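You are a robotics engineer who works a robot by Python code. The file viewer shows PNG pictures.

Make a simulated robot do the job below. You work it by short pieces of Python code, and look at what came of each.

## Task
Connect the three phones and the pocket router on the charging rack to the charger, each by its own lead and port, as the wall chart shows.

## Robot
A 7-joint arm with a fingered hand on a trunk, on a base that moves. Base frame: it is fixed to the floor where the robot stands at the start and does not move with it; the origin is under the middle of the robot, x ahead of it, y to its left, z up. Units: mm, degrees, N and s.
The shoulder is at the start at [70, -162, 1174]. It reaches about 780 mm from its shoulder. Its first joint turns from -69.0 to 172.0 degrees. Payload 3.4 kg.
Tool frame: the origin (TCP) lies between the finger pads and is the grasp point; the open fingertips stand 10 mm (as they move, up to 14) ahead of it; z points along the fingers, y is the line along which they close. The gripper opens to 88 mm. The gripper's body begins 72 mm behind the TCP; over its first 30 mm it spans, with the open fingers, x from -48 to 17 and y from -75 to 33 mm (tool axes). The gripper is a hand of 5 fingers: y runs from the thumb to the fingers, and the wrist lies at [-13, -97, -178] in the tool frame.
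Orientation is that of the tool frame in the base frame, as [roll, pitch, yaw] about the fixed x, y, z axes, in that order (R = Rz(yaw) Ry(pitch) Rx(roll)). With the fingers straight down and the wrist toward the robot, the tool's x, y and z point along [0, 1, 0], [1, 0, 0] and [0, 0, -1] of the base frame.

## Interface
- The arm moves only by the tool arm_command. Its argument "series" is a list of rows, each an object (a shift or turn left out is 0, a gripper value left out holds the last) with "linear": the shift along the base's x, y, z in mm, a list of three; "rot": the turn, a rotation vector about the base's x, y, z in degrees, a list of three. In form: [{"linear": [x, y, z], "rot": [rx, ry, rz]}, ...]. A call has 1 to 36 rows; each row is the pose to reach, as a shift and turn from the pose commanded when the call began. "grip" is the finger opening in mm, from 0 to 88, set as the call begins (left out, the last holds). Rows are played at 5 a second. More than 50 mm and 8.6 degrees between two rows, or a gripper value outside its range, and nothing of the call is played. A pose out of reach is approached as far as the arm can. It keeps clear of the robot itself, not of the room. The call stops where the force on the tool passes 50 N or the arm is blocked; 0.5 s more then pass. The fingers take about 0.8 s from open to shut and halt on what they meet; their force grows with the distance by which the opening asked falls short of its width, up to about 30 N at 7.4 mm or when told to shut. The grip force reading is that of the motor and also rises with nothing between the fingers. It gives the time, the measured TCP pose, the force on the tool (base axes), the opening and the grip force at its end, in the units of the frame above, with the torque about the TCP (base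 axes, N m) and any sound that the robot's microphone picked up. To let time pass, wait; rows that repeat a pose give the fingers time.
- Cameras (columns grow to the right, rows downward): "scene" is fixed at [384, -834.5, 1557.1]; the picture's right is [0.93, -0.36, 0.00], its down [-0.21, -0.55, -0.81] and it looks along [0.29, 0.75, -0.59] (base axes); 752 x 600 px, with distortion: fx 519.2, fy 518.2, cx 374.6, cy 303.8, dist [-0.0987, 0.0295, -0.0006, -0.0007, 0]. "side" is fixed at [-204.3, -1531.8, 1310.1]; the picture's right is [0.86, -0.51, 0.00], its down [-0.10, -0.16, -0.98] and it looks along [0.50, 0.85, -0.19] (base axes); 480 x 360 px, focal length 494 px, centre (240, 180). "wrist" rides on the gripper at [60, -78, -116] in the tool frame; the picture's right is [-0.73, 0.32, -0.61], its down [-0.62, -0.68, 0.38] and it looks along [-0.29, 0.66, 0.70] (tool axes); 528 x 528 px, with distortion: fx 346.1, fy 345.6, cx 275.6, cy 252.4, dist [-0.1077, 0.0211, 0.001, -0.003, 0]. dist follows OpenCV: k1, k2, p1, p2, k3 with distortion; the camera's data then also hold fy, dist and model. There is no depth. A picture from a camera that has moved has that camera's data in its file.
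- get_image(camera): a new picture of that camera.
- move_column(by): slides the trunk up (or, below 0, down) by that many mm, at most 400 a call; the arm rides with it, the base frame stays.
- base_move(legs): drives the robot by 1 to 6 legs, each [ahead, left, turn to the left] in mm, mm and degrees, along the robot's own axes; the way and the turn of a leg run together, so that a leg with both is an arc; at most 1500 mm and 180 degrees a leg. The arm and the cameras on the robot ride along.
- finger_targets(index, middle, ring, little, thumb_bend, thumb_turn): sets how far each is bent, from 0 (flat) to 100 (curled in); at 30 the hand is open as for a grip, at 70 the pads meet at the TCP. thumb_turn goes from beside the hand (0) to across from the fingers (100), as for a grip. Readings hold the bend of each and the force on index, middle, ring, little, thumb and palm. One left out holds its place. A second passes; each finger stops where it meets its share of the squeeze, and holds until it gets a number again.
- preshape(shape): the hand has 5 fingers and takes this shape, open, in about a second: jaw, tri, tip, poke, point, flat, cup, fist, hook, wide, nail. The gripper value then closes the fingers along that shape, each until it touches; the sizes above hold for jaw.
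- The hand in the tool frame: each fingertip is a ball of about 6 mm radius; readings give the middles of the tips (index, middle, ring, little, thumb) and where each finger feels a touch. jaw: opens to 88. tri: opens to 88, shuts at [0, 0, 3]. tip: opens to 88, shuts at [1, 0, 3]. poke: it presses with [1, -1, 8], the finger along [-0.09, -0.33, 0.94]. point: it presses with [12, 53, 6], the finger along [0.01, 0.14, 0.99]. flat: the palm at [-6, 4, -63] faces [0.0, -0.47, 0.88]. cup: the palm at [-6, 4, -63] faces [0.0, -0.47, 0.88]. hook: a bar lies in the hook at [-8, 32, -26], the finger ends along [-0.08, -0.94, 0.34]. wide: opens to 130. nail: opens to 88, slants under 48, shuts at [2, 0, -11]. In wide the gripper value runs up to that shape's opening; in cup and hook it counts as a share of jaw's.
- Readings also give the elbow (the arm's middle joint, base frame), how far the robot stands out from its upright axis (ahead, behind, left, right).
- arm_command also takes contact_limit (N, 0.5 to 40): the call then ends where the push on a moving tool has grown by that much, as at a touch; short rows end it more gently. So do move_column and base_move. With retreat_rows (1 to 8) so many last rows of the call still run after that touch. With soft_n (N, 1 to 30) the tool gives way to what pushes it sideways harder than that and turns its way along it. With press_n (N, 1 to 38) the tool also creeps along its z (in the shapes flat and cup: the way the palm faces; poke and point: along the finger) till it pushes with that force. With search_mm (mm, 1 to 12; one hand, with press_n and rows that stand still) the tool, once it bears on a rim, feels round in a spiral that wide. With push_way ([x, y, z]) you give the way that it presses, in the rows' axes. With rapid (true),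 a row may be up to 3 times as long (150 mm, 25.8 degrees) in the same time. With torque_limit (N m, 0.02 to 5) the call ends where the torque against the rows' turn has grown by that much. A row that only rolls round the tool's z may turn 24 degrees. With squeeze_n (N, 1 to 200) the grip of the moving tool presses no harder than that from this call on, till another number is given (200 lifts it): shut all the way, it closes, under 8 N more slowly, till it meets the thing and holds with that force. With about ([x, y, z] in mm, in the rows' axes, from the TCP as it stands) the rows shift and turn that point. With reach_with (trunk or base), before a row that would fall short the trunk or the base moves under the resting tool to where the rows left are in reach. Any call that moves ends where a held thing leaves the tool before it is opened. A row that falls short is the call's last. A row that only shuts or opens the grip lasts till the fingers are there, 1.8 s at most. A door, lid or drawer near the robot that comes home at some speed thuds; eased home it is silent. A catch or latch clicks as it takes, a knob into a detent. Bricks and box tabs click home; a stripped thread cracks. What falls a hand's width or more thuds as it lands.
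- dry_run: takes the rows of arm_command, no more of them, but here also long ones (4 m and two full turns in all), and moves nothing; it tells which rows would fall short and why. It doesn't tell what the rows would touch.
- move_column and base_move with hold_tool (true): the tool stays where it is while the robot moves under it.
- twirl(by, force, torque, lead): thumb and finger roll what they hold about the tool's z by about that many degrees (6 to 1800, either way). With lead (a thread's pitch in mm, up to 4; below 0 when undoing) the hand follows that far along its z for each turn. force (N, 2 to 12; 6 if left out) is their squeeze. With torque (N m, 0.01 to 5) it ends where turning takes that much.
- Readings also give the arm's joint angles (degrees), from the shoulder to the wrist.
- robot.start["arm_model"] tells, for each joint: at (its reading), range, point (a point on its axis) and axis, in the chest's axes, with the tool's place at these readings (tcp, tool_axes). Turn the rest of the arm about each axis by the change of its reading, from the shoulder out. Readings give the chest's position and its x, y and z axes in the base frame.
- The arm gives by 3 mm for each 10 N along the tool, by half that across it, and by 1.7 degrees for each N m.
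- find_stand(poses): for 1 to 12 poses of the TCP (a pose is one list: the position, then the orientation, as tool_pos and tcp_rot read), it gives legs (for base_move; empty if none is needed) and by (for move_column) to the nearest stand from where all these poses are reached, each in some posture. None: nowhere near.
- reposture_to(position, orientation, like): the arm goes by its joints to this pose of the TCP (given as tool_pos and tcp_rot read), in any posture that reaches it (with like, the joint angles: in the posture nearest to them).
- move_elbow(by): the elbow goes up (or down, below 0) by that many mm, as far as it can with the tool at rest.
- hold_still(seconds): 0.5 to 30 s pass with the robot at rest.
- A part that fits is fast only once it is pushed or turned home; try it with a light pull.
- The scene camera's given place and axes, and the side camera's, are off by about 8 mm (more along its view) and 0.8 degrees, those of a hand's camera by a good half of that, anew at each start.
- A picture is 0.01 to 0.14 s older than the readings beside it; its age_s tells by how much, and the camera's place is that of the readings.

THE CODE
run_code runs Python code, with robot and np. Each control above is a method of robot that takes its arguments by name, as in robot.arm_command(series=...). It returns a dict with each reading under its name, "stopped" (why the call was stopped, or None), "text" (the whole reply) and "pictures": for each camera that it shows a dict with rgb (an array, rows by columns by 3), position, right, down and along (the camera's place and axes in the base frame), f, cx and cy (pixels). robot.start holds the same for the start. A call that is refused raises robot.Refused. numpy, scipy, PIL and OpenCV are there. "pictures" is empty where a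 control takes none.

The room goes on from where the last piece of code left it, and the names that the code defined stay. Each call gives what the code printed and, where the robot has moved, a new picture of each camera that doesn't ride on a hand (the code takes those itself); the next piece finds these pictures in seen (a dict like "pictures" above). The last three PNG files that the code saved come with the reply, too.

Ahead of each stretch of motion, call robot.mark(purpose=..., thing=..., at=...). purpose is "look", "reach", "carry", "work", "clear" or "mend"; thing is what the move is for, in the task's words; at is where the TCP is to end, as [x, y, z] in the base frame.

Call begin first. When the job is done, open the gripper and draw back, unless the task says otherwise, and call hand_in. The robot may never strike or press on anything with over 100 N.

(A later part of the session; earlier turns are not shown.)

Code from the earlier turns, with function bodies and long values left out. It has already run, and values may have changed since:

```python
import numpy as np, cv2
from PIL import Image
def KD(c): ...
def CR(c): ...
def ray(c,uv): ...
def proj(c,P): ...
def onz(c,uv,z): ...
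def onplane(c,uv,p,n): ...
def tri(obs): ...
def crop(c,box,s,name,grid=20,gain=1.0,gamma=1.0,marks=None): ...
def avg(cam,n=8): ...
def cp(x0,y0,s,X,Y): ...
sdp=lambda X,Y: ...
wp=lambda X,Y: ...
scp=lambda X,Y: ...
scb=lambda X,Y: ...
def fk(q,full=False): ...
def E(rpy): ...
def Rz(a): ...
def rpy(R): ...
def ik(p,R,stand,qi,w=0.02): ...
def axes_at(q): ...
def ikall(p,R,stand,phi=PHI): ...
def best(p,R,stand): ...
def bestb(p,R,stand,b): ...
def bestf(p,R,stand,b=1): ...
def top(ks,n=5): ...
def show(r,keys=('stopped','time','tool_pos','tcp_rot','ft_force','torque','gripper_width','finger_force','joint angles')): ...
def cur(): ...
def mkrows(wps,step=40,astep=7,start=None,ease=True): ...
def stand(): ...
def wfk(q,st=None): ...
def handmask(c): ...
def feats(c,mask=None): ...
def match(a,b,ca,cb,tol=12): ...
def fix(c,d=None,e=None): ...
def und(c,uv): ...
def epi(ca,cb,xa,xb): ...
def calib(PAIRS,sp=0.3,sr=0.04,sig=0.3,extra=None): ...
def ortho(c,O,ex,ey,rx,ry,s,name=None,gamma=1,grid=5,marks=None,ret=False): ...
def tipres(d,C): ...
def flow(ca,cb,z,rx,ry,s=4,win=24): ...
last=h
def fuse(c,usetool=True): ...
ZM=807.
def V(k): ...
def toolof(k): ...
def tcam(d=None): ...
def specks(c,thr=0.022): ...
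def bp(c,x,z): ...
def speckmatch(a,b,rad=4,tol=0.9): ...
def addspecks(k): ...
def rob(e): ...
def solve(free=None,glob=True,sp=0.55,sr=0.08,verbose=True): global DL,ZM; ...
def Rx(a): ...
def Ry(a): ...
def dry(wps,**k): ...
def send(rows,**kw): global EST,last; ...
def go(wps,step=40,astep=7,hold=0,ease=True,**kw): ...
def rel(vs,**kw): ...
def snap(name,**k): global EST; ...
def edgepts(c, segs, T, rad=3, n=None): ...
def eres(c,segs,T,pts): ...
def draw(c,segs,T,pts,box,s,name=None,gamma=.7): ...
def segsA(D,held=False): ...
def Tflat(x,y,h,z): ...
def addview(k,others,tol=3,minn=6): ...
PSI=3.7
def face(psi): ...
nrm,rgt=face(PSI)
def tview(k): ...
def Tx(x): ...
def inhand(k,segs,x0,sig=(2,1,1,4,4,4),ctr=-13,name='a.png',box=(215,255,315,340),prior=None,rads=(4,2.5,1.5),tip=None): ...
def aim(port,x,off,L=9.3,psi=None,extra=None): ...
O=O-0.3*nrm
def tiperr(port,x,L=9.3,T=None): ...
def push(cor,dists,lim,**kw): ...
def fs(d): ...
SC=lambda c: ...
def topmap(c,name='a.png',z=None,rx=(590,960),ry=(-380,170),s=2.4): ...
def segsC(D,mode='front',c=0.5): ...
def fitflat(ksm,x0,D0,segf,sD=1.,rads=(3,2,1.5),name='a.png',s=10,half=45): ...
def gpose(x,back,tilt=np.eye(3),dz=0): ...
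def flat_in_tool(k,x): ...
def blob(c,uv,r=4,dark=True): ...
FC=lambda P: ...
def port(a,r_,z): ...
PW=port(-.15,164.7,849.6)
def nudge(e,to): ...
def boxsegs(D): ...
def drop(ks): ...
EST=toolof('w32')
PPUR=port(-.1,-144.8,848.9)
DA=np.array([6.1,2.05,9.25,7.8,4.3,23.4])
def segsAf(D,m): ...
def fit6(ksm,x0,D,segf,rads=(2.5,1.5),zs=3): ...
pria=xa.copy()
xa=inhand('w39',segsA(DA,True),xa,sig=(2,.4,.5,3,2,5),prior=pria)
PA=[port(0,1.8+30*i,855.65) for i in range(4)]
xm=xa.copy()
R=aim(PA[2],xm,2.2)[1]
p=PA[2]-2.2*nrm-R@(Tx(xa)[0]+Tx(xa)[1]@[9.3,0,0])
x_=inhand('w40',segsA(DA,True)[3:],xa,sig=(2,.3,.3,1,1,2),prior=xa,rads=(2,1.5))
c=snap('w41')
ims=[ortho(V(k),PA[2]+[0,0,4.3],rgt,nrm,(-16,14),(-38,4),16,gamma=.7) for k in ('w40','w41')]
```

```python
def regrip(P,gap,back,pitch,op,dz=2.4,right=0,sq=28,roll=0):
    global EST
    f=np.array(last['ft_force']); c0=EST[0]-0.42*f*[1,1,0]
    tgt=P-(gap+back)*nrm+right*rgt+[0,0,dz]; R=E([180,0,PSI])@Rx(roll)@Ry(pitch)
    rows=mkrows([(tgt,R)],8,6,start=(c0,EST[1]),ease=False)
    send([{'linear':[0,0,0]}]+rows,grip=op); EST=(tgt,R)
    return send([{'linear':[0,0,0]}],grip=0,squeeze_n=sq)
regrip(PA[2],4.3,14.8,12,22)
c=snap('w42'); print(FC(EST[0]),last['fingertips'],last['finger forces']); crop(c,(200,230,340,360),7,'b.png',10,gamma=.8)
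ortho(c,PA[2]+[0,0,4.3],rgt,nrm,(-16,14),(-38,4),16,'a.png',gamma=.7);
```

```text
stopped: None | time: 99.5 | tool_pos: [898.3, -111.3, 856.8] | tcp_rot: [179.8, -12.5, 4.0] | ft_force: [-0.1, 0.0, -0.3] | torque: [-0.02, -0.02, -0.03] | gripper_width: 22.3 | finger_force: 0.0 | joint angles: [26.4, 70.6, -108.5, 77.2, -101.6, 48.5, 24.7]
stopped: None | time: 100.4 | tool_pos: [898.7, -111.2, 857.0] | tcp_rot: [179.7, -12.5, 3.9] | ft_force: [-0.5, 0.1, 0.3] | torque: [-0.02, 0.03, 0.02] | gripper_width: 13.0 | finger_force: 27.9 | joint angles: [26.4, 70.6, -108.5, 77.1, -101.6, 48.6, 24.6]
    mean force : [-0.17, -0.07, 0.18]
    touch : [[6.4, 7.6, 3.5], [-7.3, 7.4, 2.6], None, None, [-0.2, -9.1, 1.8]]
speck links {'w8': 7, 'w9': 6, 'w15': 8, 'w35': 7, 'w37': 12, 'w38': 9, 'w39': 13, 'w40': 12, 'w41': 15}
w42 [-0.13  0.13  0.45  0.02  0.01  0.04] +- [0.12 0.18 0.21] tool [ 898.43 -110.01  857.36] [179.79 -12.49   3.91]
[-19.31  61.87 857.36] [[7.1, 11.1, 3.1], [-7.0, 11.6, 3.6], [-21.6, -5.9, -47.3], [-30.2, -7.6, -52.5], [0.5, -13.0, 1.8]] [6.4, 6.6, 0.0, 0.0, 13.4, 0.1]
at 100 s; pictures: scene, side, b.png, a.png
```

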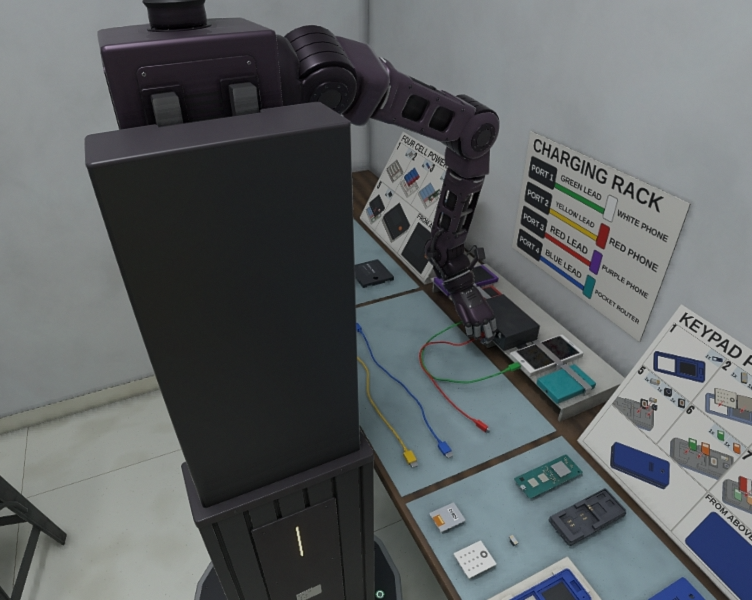

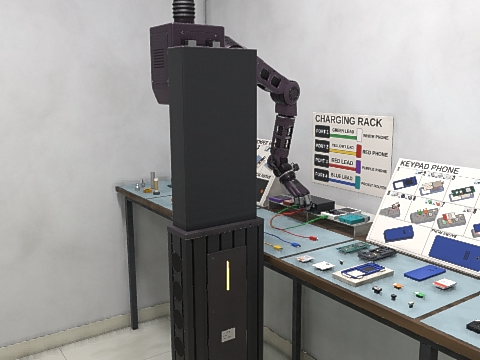

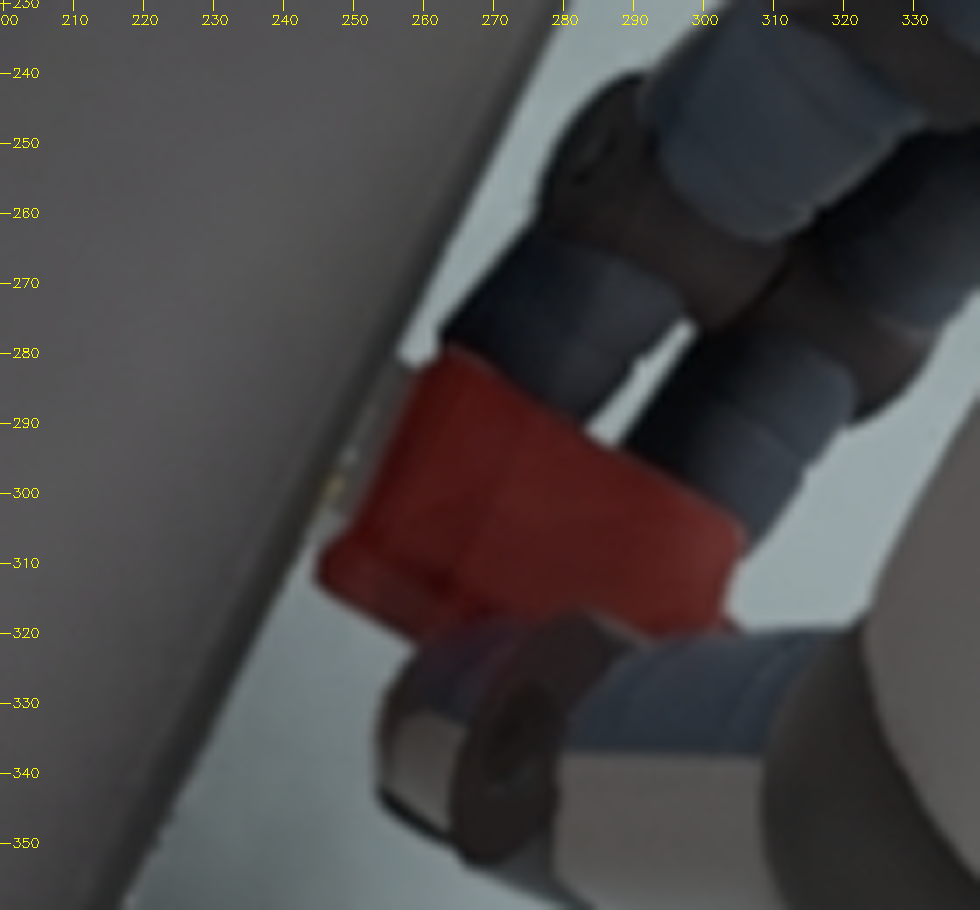

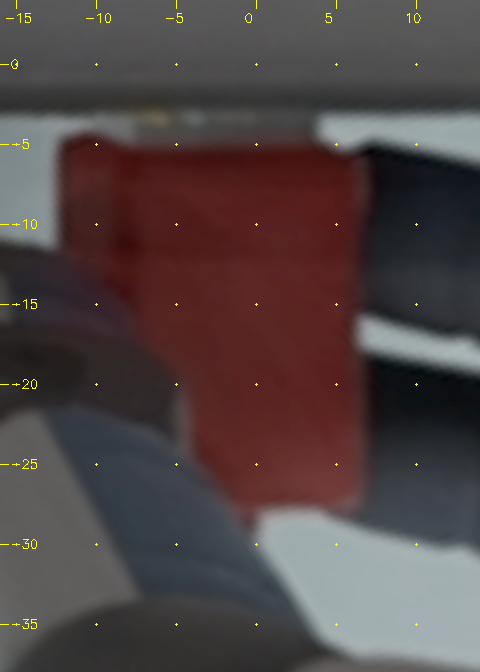

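```python
def home(P,T,name,F=19,n=9,k=.72):
    send([{'linear':[0,0,0]}]*n,press_n=F,push_way=[float(v) for v in nrm])
    print(last['finger forces'],last['fingertips']); snap(name+'p'); print(FC(EST[0]))
    f=-np.dot(last['ft_force'],nrm); return f
def ease(f,P,T,name,k=.72,extra=1.5):
    rel([-(f*k+extra)*t*nrm for t in (.35,.7,1,1)])
    snap(name+'u'); print(FC(EST[0]))
    ims=[ortho(V(q),P+[0,0,T],rgt,nrm,(-16,14),(-32,4),18,gamma=.7) for q in (name+'p',name+'u')]
    Image.fromarray(np.hstack(ims)).save('a.png'); drop([name+'p',name+'u'])
f=home(PA[2],4.3,'w43'); ease(f,PA[2],4.3,'w43')
```

```text
stopped: None | time: 102.5 | tool_pos: [908.5, -110.7, 857.8] | tcp_rot: [179.6, -12.1, 3.9] | ft_force: [-14.9, -2.1, 2.3] | torque: [-0.02, 0.04, 0.04] | gripper_width: 10.3 | finger_force: 27.9 | joint angles: [25.7, 70.4, -107.8, 73.4, -98.1, 47.8, 19.3]
    mean force : [-11.07, -3.44, 0.72]
    touch : [[4.1, 8.2, 3.0], [-7.9, 7.2, 2.4], None, None, [-1.8, -9.0, 2.0]]
    heard : snap
[16.1, 13.3, 0.0, 0.0, 26.4, 0.1] [[2.7, 10.3, 3.1], [-8.6, 9.9, 2.0], [-21.3, -3.8, -55.1], [-31.8, -4.1, -58.9], [-0.7, -12.2, 2.1]]
speck links {'w15': 7, 'w37': 9, 'w38': 7, 'w39': 11, 'w40': 11, 'w41': 13, 'w42': 19}
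w43p [ 0.47  0.72  0.08  0.04  0.02 -0.01] +- [0.12 0.18 0.24] tool [ 909.47 -108.77  857.63] [179.67 -12.06   3.92]
[ -8.21  61.35 857.63]
stopped: None | time: 103.6 | tool_pos: [905.1, -109.6, 858.1] | tcp_rot: [179.8, -12.6, 4.2] | ft_force: [3.0, 1.1, 0.8] | torque: [0.02, 0.01, 0.1] | gripper_width: 9.7 | finger_force: 28.3 | joint angles: [26.1, 70.8, -108.1, 76.1, -101.1, 48.5, 23.2]
    touch : [[4.2, 6.4, 2.7], [-7.3, 5.9, 2.0], None, None, [3.3, -8.3, 1.8]]
speck links {'w15': 8, 'w35': 6, 'w37': 10, 'w38': 8, 'w39': 12, 'w40': 11, 'w41': 13, 'w42': 21, 'w43p': 19}
w43u [ 0.17  0.45  0.42 -0.    0.03 -0.  ] +- [0.11 0.17 0.22] tool [ 905.53 -108.37  857.79] [179.76 -12.64   4.21]
[-12.11  60.7  857.79]
at 104 s; pictures: scene, side, a.png
```

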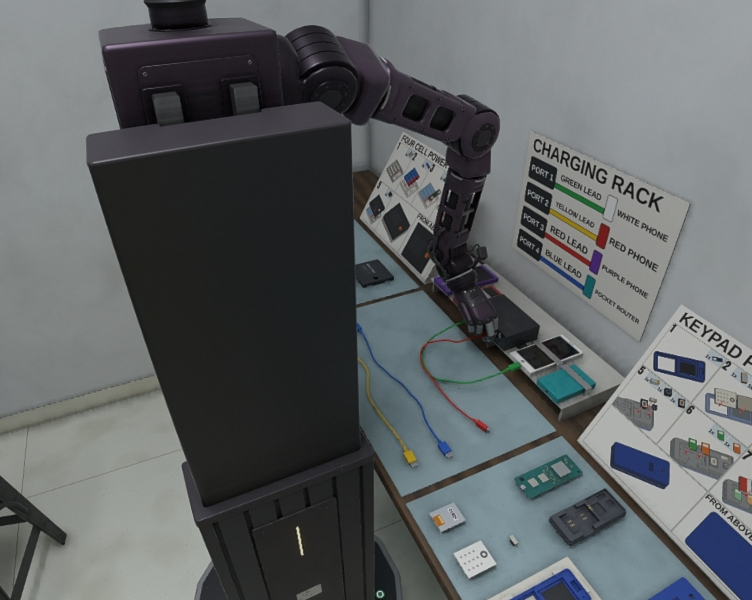

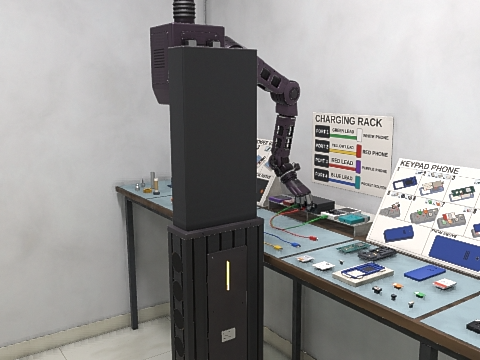

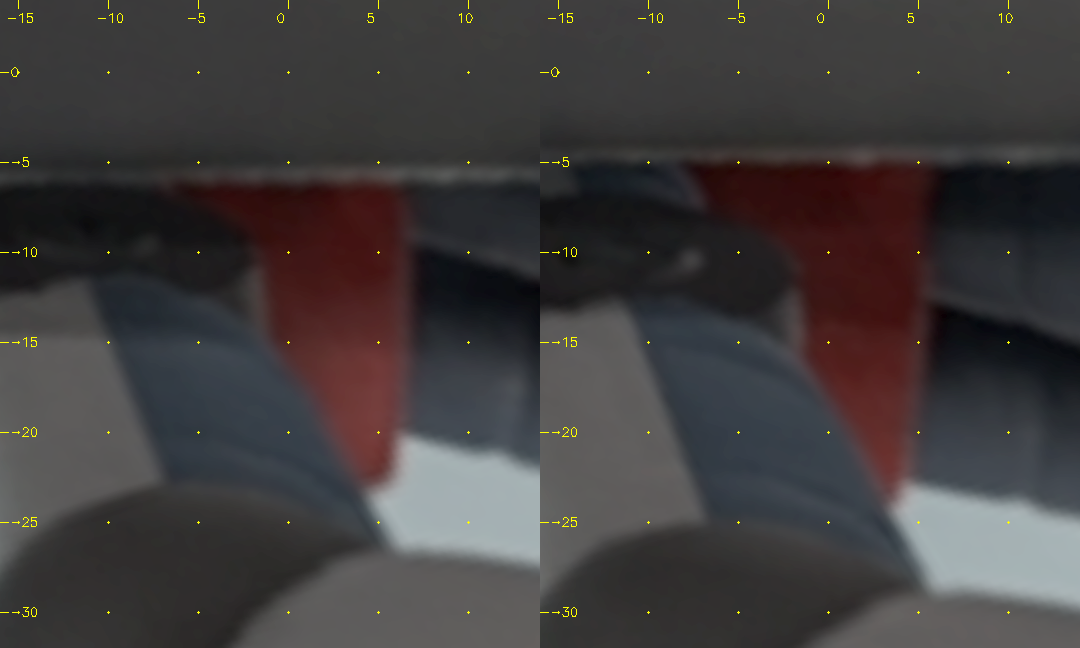

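```python
robot.mark(purpose='clear',thing='red lead, charger plug',at=[895,-109,885])
rel([[0,0,0]],grip=25)
robot.mark(purpose='reach',thing='red lead, phone plug',at=[795,-293,812])
go([(EST[0]-8*nrm+[0,0,26],None),([835,-165,890],E([180,0,-16])@Ry(3))],step=28)
c=snap('w44'); crop(c,(0,0,528,528),2,'b.png',50,gamma=.8)
S=avg('scene',8); topmap(SC(S),'c.png')
ims=[ortho(c,PA[2]+[0,0,4.3],rgt,nrm,(-16,14),(-32,8),16,gamma=.7),ortho(c,PW+[0,0,3.7],rgt,nrm,(-16,14),(-32,8),16,gamma=.7),ortho(c,[0,0,ZM+7.5],[1,0,0],[0,1,0],(775,820),(-315,-275),16,gamma=.8)]
Image.fromarray(np.hstack(ims)).save('a.png')
```

```text
stopped: None | time: 104.9 | tool_pos: [903.2, -110.5, 857.9] | tcp_rot: [179.8, -12.5, 4.0] | ft_force: [0.1, 0.3, -0.8] | torque: [-0.01, 0.02, 0.04] | gripper_width: 26.6 | finger_force: 0.1 | joint angles: [26.1, 70.8, -108.0, 76.2, -100.8, 48.5, 23.2]
    mean force : [1.09, 0.47, -0.04]
stopped: None | time: 106.7 | tool_pos: [836.2, -165.6, 889.4] | tcp_rot: [-180.0, -3.0, -16.1] | ft_force: [-0.4, -0.1, -0.6] | torque: [0.02, -0.02, -0.01] | gripper_width: 26.5 | finger_force: 0.0 | joint angles: [20.9, 80.2, -106.6, 90.9, -83.8, 39.3, 22.8]
speck links {'w9': 13, 'w15': 31, 'w16': 35, 'w17': 33, 'w19': 41, 'w20': 15, 'w28': 6, 'w35': 37, 'w36': 29, 'w37': 8, 'w38': 7, 'w39': 14, 'w40': 8, 'w41': 8, 'w42': 7}
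w44 [-0.21 -0.38  0.99  0.09  0.01  0.02] +- [0.09 0.08 0.08] tool [ 835.97 -164.41  890.6 ] [-179.96   -3.03  -15.99]
at 107 s; pictures: scene, side, b.png, c.png, a.png
```

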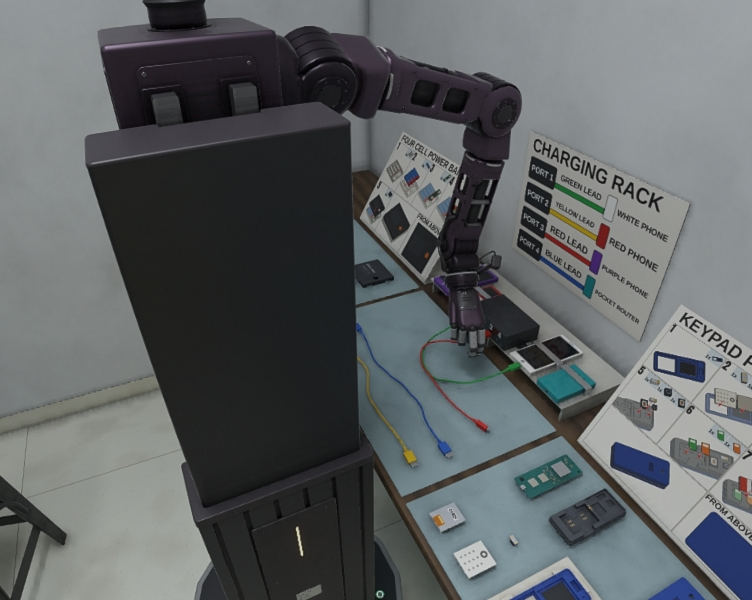

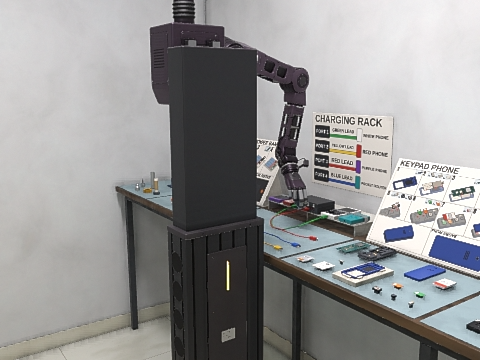

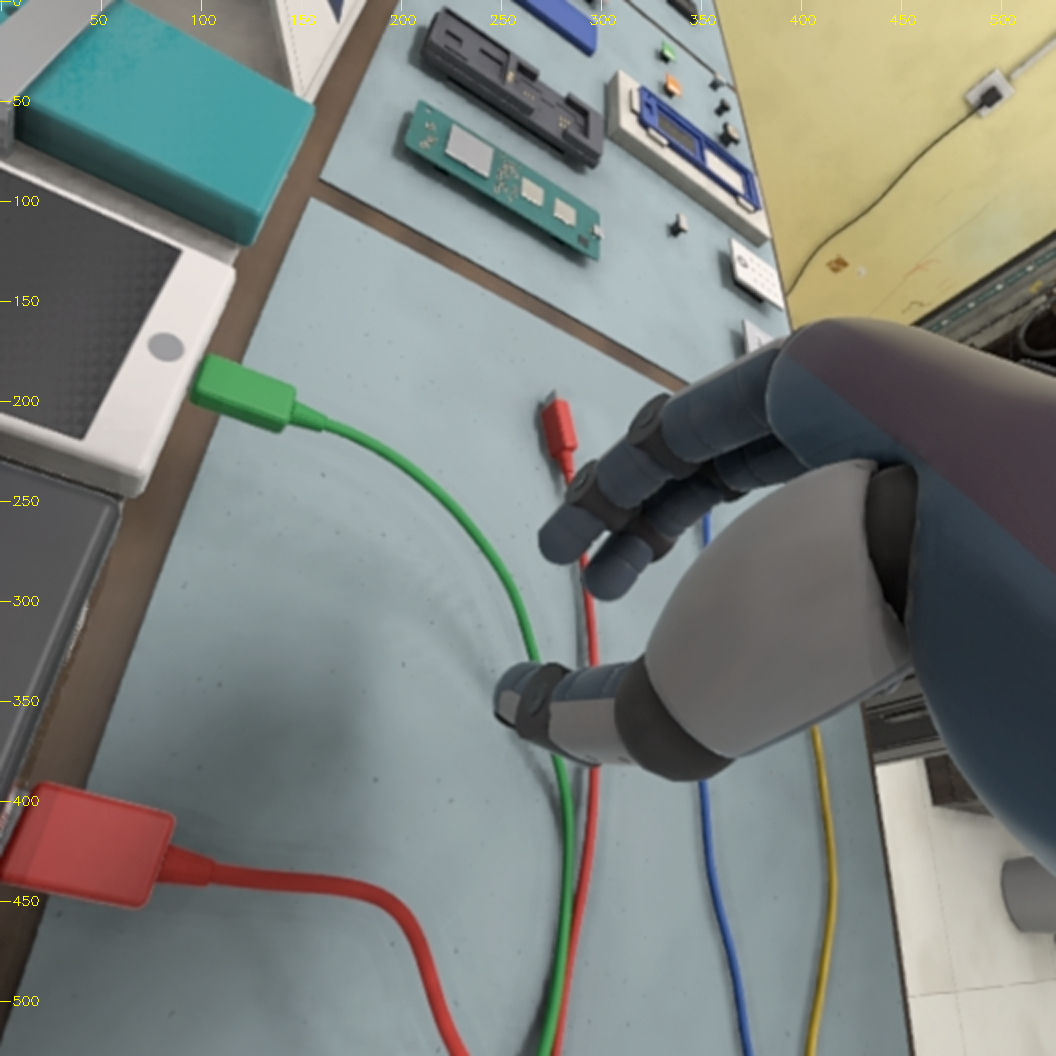

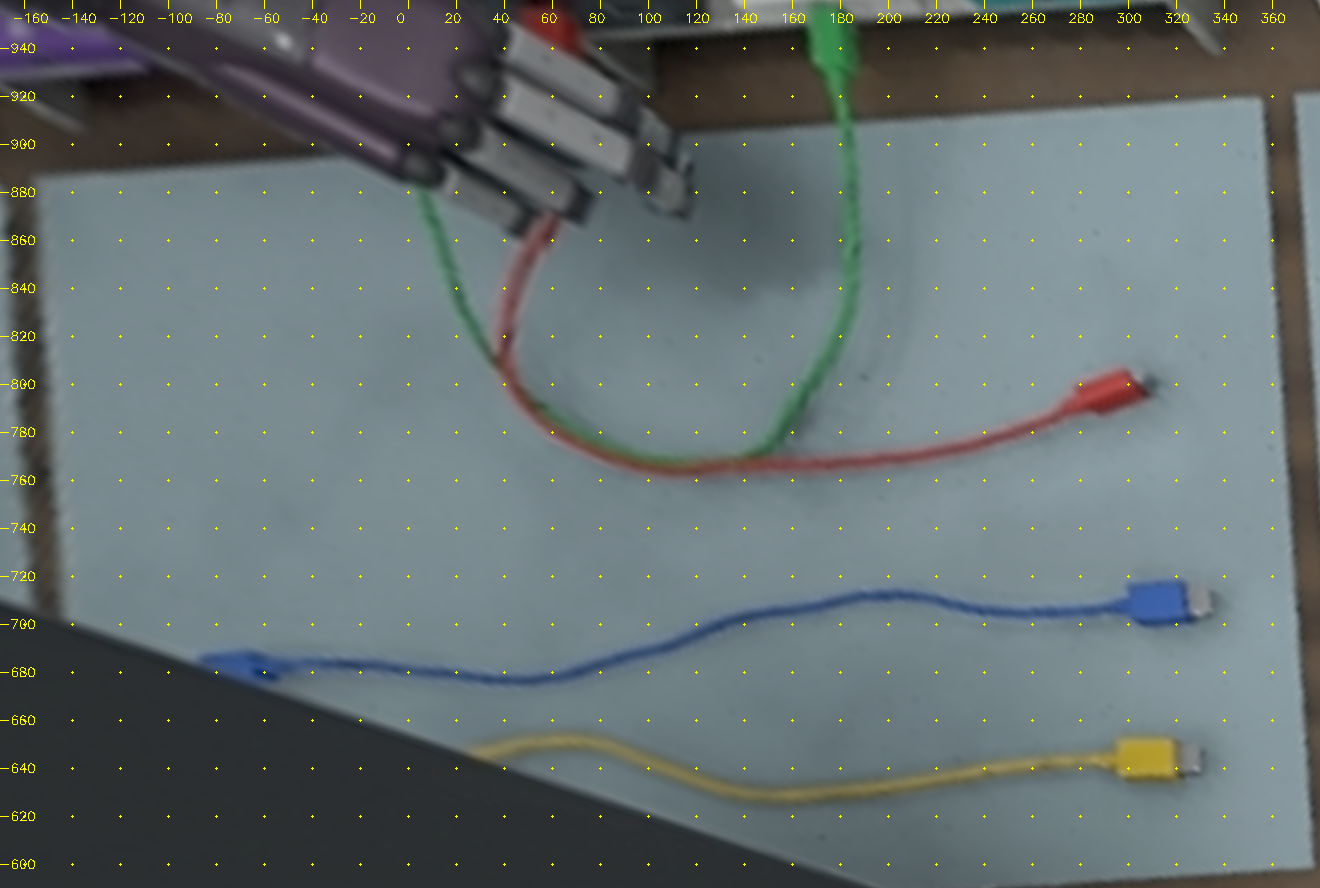

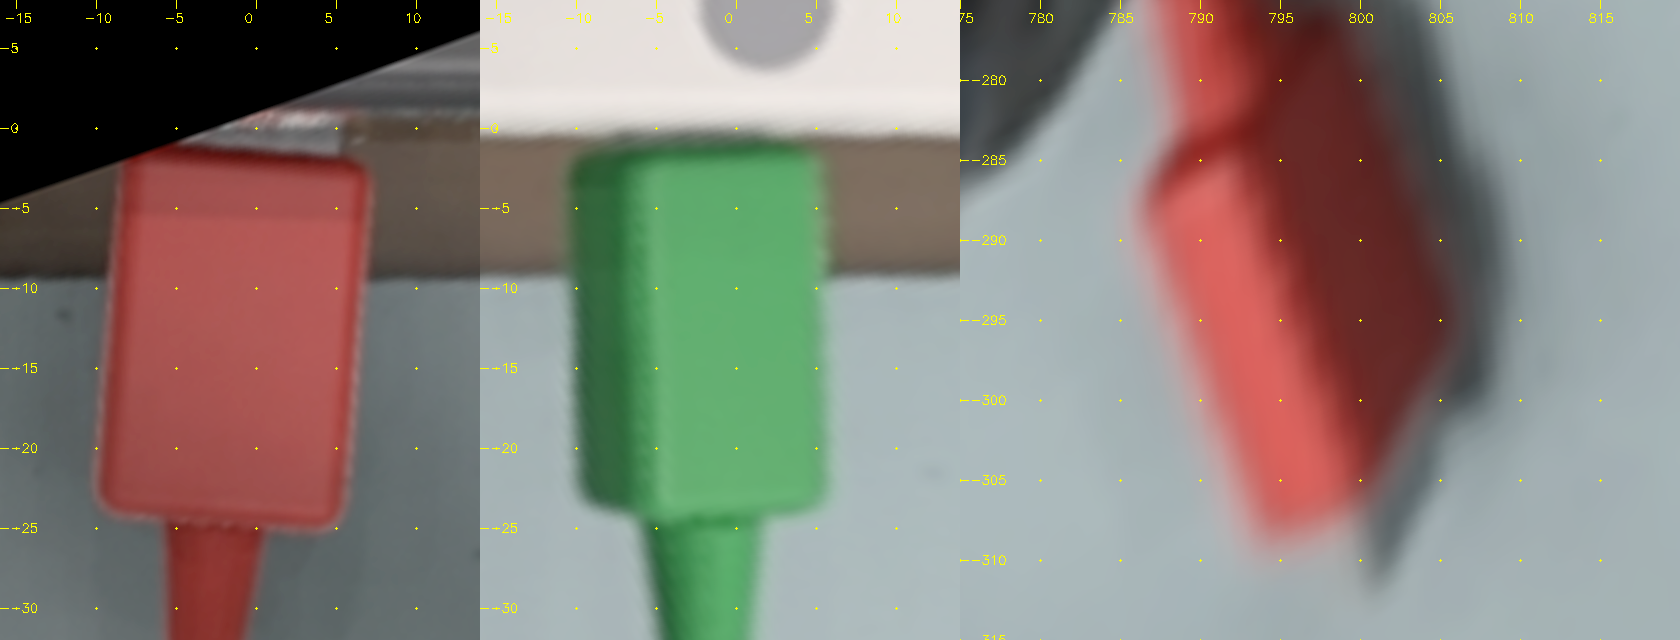

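```python
ims=[ortho(V(k),PA[0]+[0,0,4.3],rgt,nrm,(-12,12),(-32,4),14,gamma=.7) for k in ('w15','w32','w35','w36','w39')]
Image.fromarray(np.hstack(ims)).save('a.png')
ims=[ortho(V(k),PW+[0,0,3.7],rgt,nrm,(-12,12),(-32,4),14,gamma=.7) for k in ('w28','w35','w36','w39','w44')]
Image.fromarray(np.hstack(ims)).save('b.png')
```

```text
at 107 s; pictures: a.png, b.png
```

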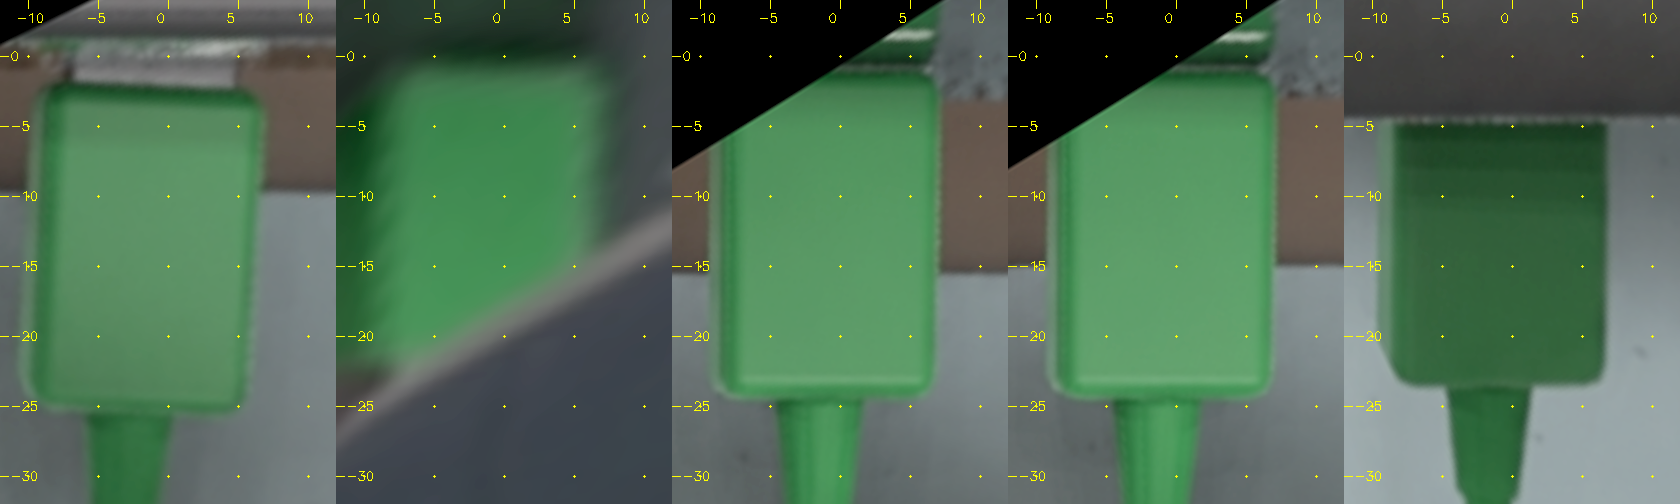

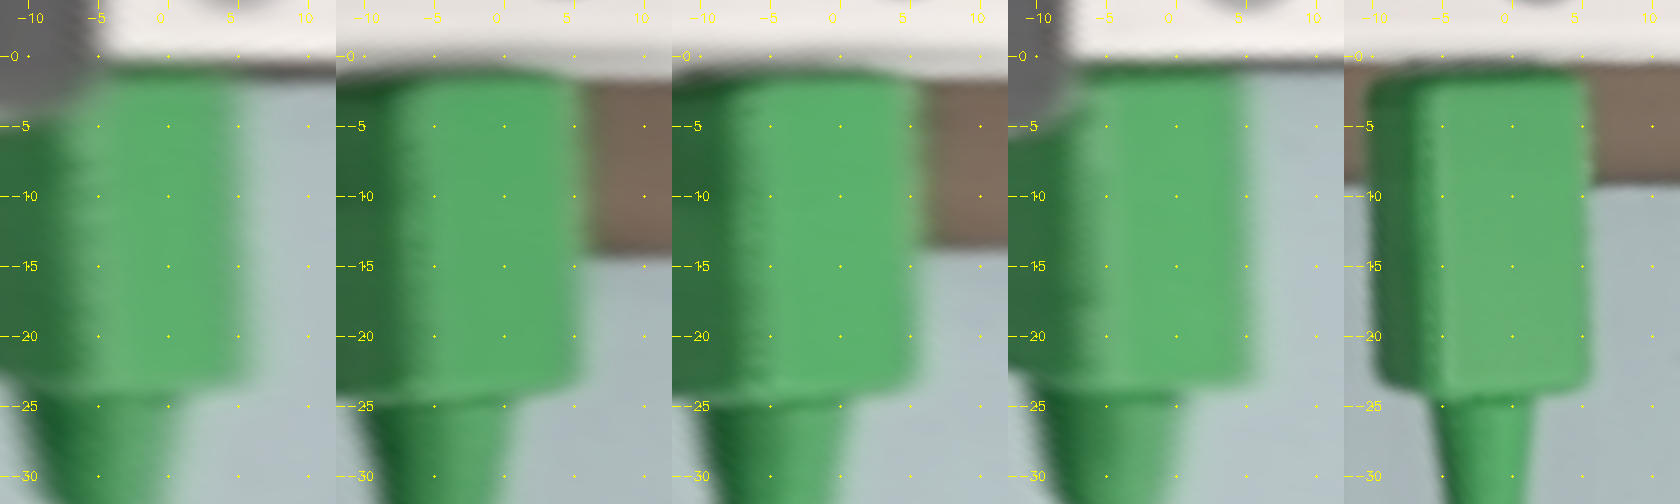

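```python
wps=[([795,-291,842],E([180,0,-72])@Ry(6))]
dry(wps); go(wps,step=35,grip=24)
c=snap('w45'); crop(c,(0,0,528,528),2,'b.png',50,gamma=.8); crop(c,(180,270,290,380),9,'a.png',10,gamma=.7)
```

```text
10 rows: every row is in reach
stopped: None | time: 109.8 | tool_pos: [794.8, -293.4, 841.0] | tcp_rot: [-179.8, -5.8, -71.9] | ft_force: [0.2, 0.5, 0.6] | torque: [0.0, -0.03, -0.02] | gripper_width: 25.2 | finger_force: 0.0 | joint angles: [-23.3, 66.5, -82.0, 66.3, -2.0, 34.7, -17.2]
speck links {'w15': 9, 'w16': 52, 'w17': 53, 'w19': 12, 'w20': 9, 'w32': 7, 'w35': 6, 'w38': 7, 'w42': 6, 'w44': 21}
w45 [-0.25  0.74  0.05 -0.03  0.04  0.  ] +- [0.1  0.06 0.09] tool [ 795.58 -291.59  840.91] [-179.85   -5.81  -71.94]
at 110 s; pictures: scene, side, b.png, a.png
```

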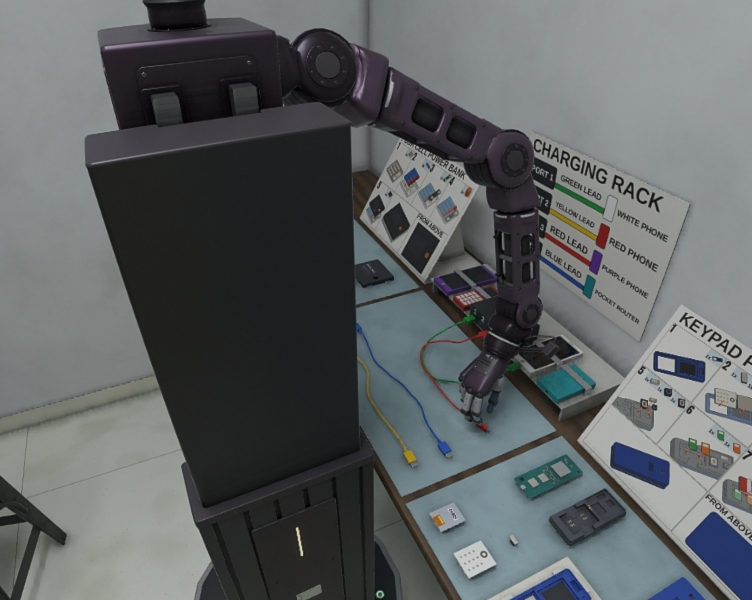

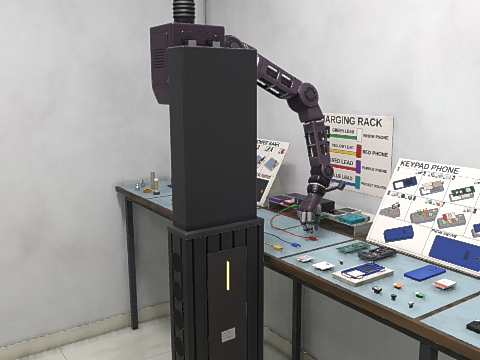

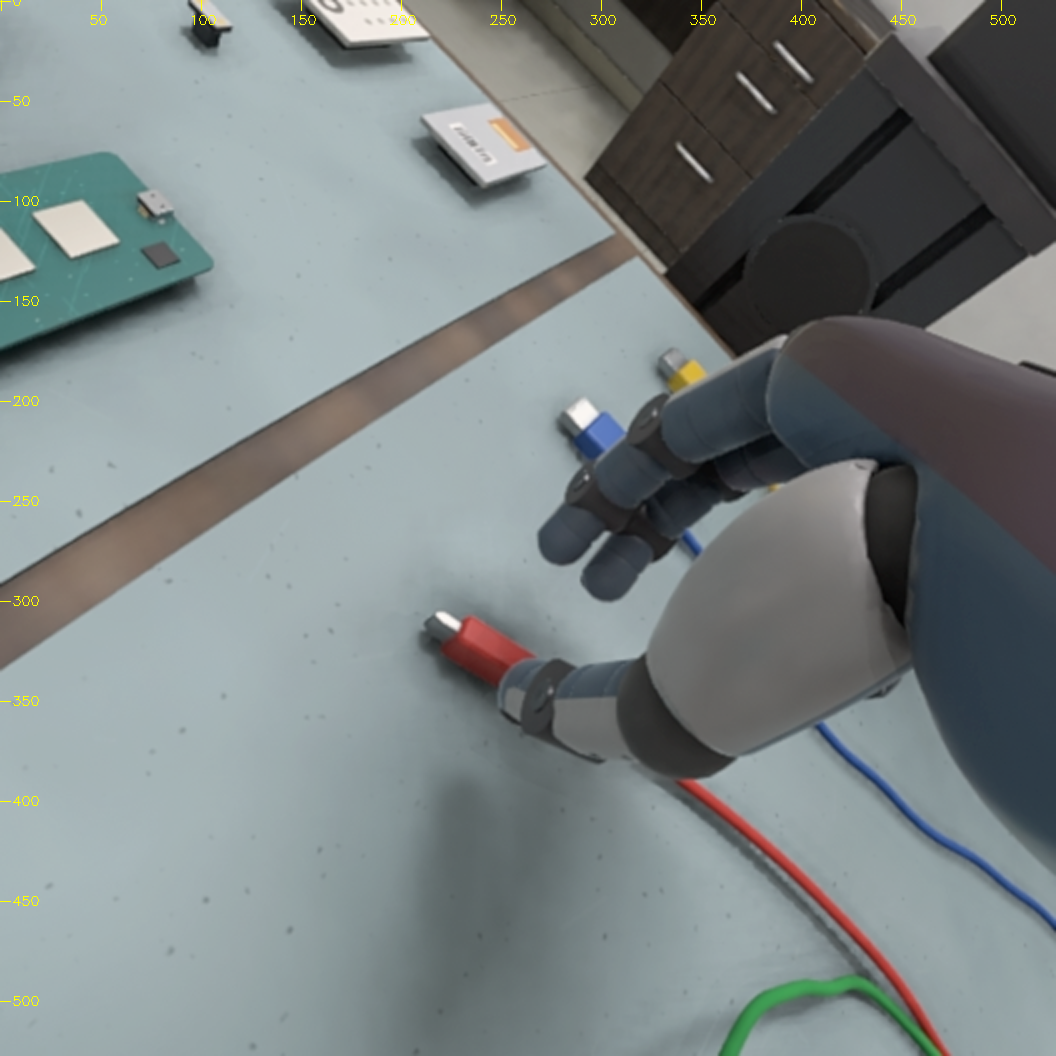

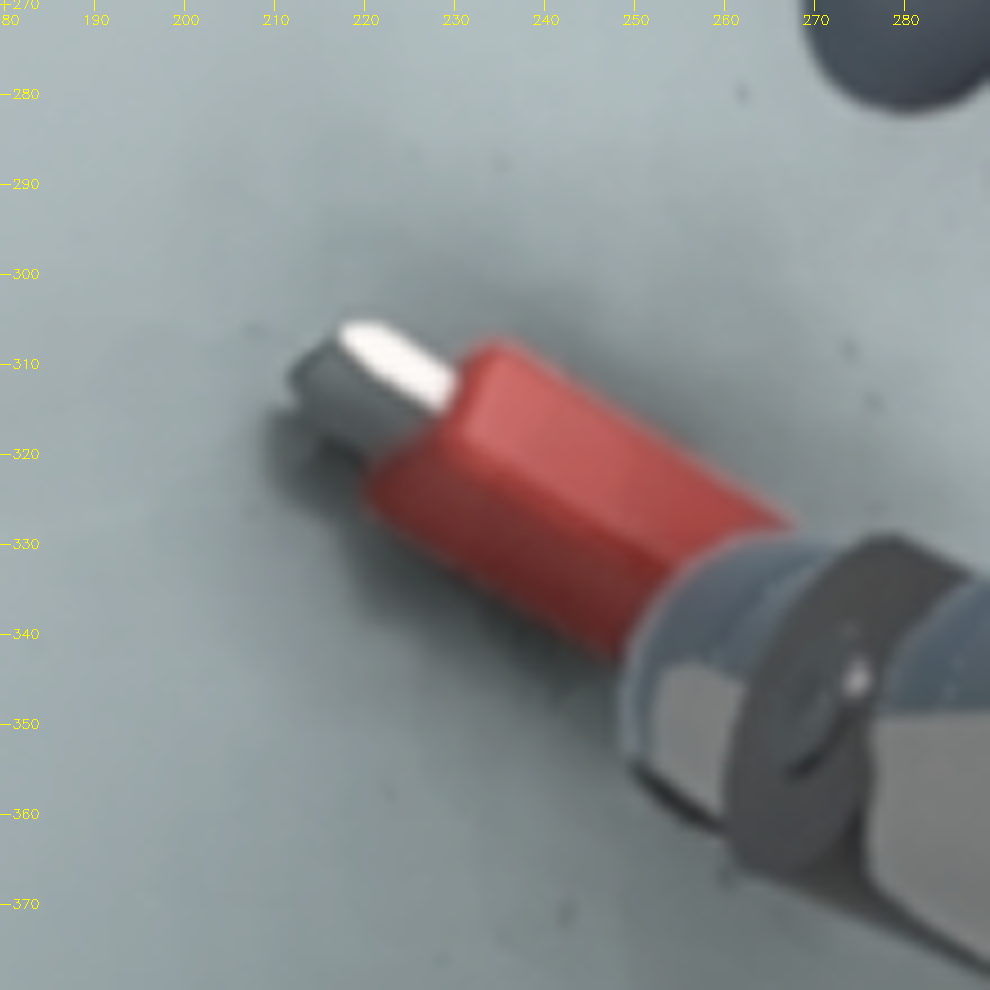

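```python
DE=np.array([1.2,4.1,6.4,3.7,6.1,23.4])
def segsE(D,mode='front'):
    w,t,L,W,T,LB=D; r=.35; c=.5
    sh=[((.8,w,-t),(L-2,w,-t)),((.8,-w,-t),(L-1.5,-w,-t)),((L,-w+c,-t+1.5),(L,-w+c,t-1.5)),((0,-w,-t+1),(0,-w,t-1)),((0,-w+.3,-t),(0,w-.3,-t))]
    if mode=='front': return sh+[((-2,-W+r,T-r),(-15,-W+r,T-r)),((-2,W-r,-T+r),(-19,W-r,-T+r))]
    if mode=='held': return sh+[((1.5,-w,t),(L-2,-w,t)),((-1.5,-W+r,T-r),(-5,-W+r,T-r)),((-1.5,W-r,-T+r),(-18,W-r,-T+r))]
    if mode=='back': return [((-2,W-r,-T+r),(-LB+2,W-r,-T+r)),((-2,-W+.6,-T+.1),(-LB+2,-W+.6,-T+.1)),((-2,-W+r,T-r),(-LB+2,-W+r,T-r)),((-r,-W+1.5,-T+r),(-r,W-1.5,-T+r))]
P0=onz(c,(229.5,313),ZM+10.2); print(P0)
xe=fitflat([('w45','front'),('w44','back')],[P0[0],P0[1],-72],DE,segsE,sD=.15)
fit6([('w45','front'),('w44','back')],xe[:3],DE,segsE)
lean=12
Rin=E([180,0,PSI])@Rx(90)@Ry(lean); print(Rin.T, rpy(Rin))
for off in (14,22,60,100):
    p=PPUR-off*nrm-3*Rin[:,2]; print(off,p,best(p,Rin,stand()),bestf(p,Rin,stand()))
print(last['joint angles'])
```

```text
[ 799.63 -303.89  813.3 ]
flat fit [ 799.59 -303.95  -70.34    1.16    4.03    6.59    3.84    5.94   23.4 ] 0.14
6dof [ 799.29 -303.92  808.5     0.38   -1.8   -71.37] height 5.399364906989717
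[[ 0.99 -0.14  0.  ]
 [ 0.   -0.   -1.  ]
 [ 0.14  0.99 -0.  ]] [-90.    0.   -8.3]
14 [889.85  93.6  848.9 ] (np.float64(34.94150555254001), array([-19.24,  23.81,  27.99,  46.94, 128.19, -30.27,  67.82]), (np.int64(0), np.int64(3)), array([ 707.  , -187.74, 1136.8 ])) (np.float64(20.771438109047835), array([ -21.85,   39.42,  -11.84,   46.94,   23.11,   25.43, -151.23]), array([ 761.13, -179.36, 1171.51]), np.int64(84))
22 [881.87  93.08 848.9 ] (np.float64(37.63071002589403), array([-19.39,  21.17,  31.72,  49.63, 121.11, -30.6 ,  71.27]), (np.int64(0), np.int64(4)), array([ 695.92, -192.16, 1132.15])) (np.float64(17.992643630491386), array([ -23.14,   38.93,  -11.05,   49.63,   25.14,   23.97, -154.01]), array([ 759.91, -185.22, 1171.71]), np.int64(52))
60 [843.95  90.63 848.9 ] (np.float64(40.0), array([-11.79,  52.87, -59.86,  59.91, -87.08, -40.46,  -9.55]), (np.int64(0), np.int64(71)), array([ 797.36, -139.56, 1202.12])) (np.float64(1.628074984192608), array([-14.31,  51.87, -54.31,  59.91,  89.61,  38.31, 170.37]), array([ 795.36, -147.22, 1200.25]), np.int64(32))
100 [804.03  88.05 848.9 ] (np.float64(40.0), array([-15.86,  51.  , -53.9 ,  67.87, -81.39, -40.19, -22.28]), (np.int64(0), np.int64(72)), array([ 792.83, -153.8 , 1198.  ])) (np.float64(15.168486525330707), array([-22.61,  46.73, -38.51,  67.87,  89.73,  33.  , 156.83]), array([ 782.29, -178.81, 1190.85]), np.int64(88))
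[-23.3, 66.5, -82.0, 66.3, -2.0, 34.7, -17.2]
at 110 s; pictures: a.png
```

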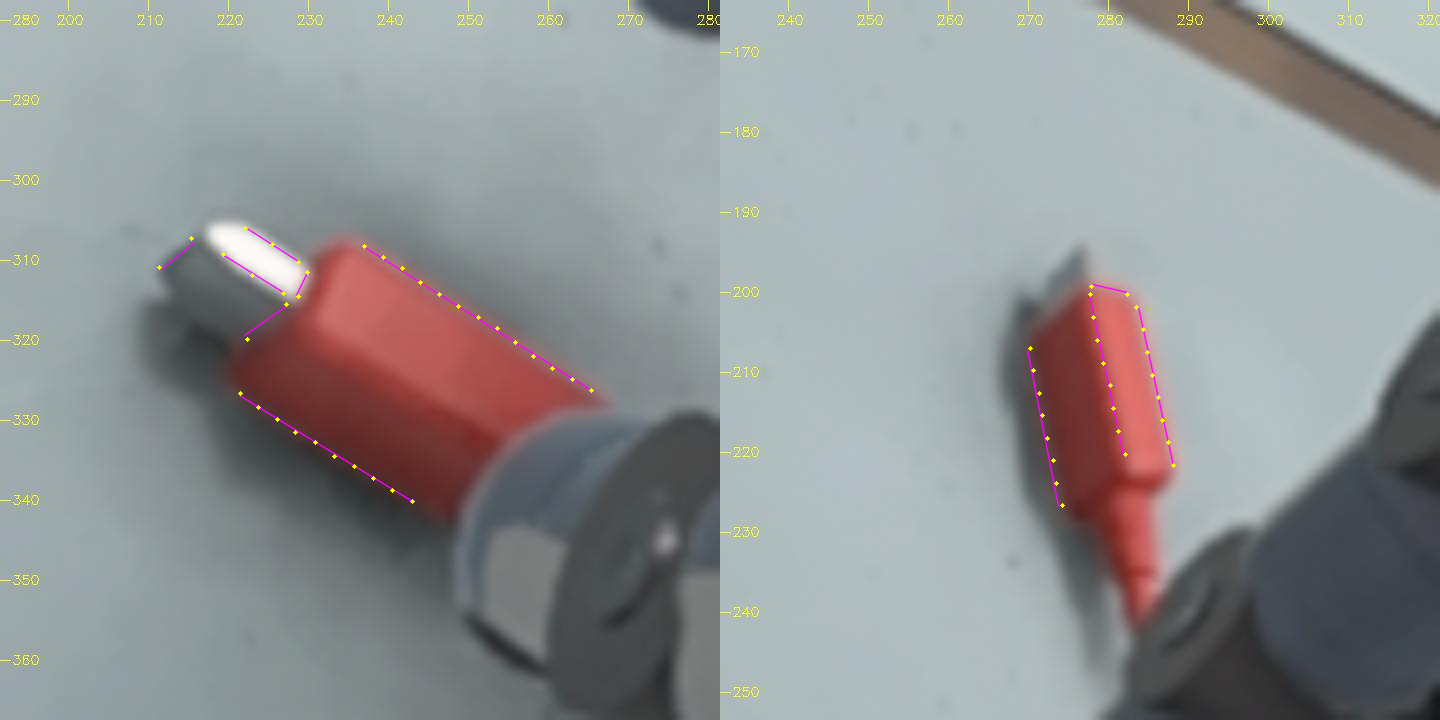

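```python
tc=tcam()
for nm,uv,xp in [('tip',(281,270),7.2),('DIP',(292,241),13),('PIP',(324,210),15),('PIP outer',(326,196),9),('MCP outer',(410,160),11),('MCP outer2',(392,168),11),('back',(470,166),10),('back2',(527,186),8),('thumb IP',(270,350),7),('thumb IP outer',(290,380),0),('thumb MCP',(340,388),0)]:
    print(nm,onplane(tc,uv,[xp,0,0],[1,0,0]))
TE=Ry(10)
pg,Rg=gpose(xe,14.2,TE); print(pg)
Rin=E([180,0,PSI])@Rx(90)@Ry(10)
pe=PPUR-60*nrm-3*Rin[:,2]+[0,0,8]
wps=[(pg,Rg),(pg+[0,5,30],Rg),([790,-190,885],E([180,0,-30])@Rx(15)@TE),([790,-50,890],E([180,0,0])@Rx(50)@TE),([805,60,872],Rin),(PPUR-12*nrm-3*Rin[:,2],Rin)]
d=dry(wps,step=45,astep=8); print(d['text'])
```

```text
tip [ 7.2  18.04  1.93]
DIP [13.   25.93 -8.71]
PIP [ 15.    30.76 -29.26]
PIP outer [  9.    59.65 -15.46]
MCP outer [ 11.    35.5  -67.49]
MCP outer2 [ 11.    38.38 -59.36]
back [ 10.    11.77 -87.63]
back2 [  8.    -5.5  -98.77]
thumb IP [  7.   -27.52 -14.98]
thumb IP outer [  0.   -35.66 -21.55]
thumb MCP [  0.   -41.06 -44.49]
[ 794.81 -290.58  812.6 ]
22 rows: every row is in reach
every row is in reach
fingertips at the last pose, as now bent (base frame): [[899.0, 96.0, 831.0], [884.0, 98.0, 831.0], [865.0, 51.0, 855.0], [856.0, 46.0, 856.0], [892.0, 96.0, 867.0]]
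at 110 s; pictures: scene, side
```

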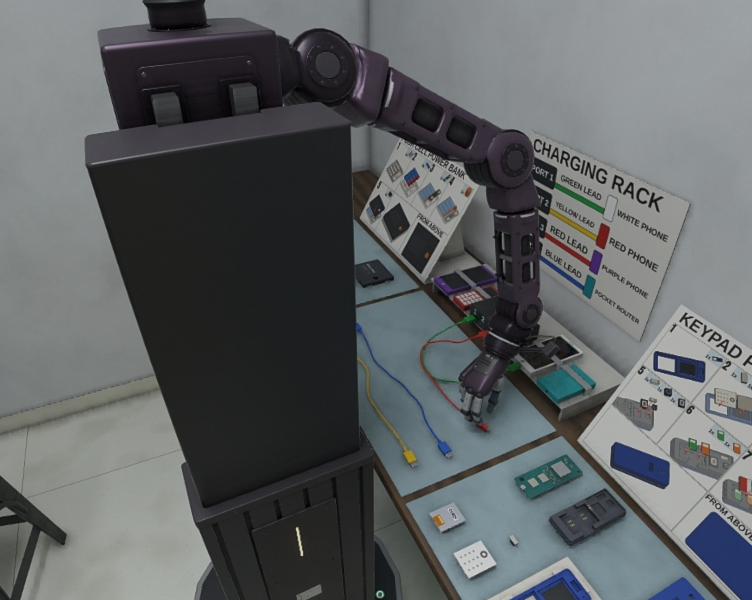

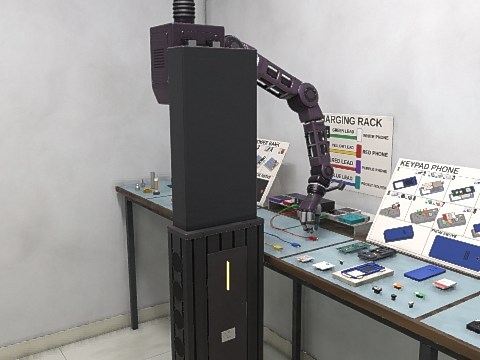

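```python
TE=Rx(-1)@Ry(10)
pg,Rg=gpose(xe,14.0,TE,dz=.8)
go([(pg+[0,0,4],Rg)],step=12,grip=19)
c=snap('w46'); print('off',pg-EST[0],last['fingertips'])
xe=fitflat([('w46','front'),('w45','front')],xe[:3],xe[3:],segsE,sD=.1); pg,Rg=gpose(xe,14.0,TE,dz=.8); print('off',Rg.T@(pg-EST[0]))
```

```text
stopped: None | time: 110.7 | tool_pos: [793.6, -292.1, 816.9] | tcp_rot: [178.7, -10.1, -70.3] | ft_force: [0.2, 0.0, 0.4] | torque: [0.0, 0.0, -0.03] | gripper_width: 17.0 | finger_force: 0.1 | joint angles: [-15.7, 61.2, -88.4, 58.0, -9.3, 38.0, -7.3]
    touch : [None, None, None, None, [-1.0, -1.6, 2.5]]
speck links {'w15': 9, 'w16': 49, 'w17': 49, 'w19': 11, 'w20': 6, 'w38': 8, 'w44': 18, 'w45': 101}
w46 [ 0.09  0.64  0.13 -0.02  0.04  0.08] +- [0.07 0.05 0.07] tool [ 793.66 -290.24  817.06] [178.65 -10.11 -70.2 ]
off [ 1.22 -0.53 -3.66] [[6.9, 11.6, 1.2], [-8.2, 12.0, 1.4], [-20.6, -6.0, -48.0], [-30.6, -7.1, -52.7], [1.1, -6.8, -0.4]]
flat fit [ 799.72 -304.23  -70.37    1.14    4.01    6.51    3.86    5.99   23.4 ] 0.2
off [ 0.56 -1.07  3.8 ]
at 111 s; pictures: scene, side, a.png
```

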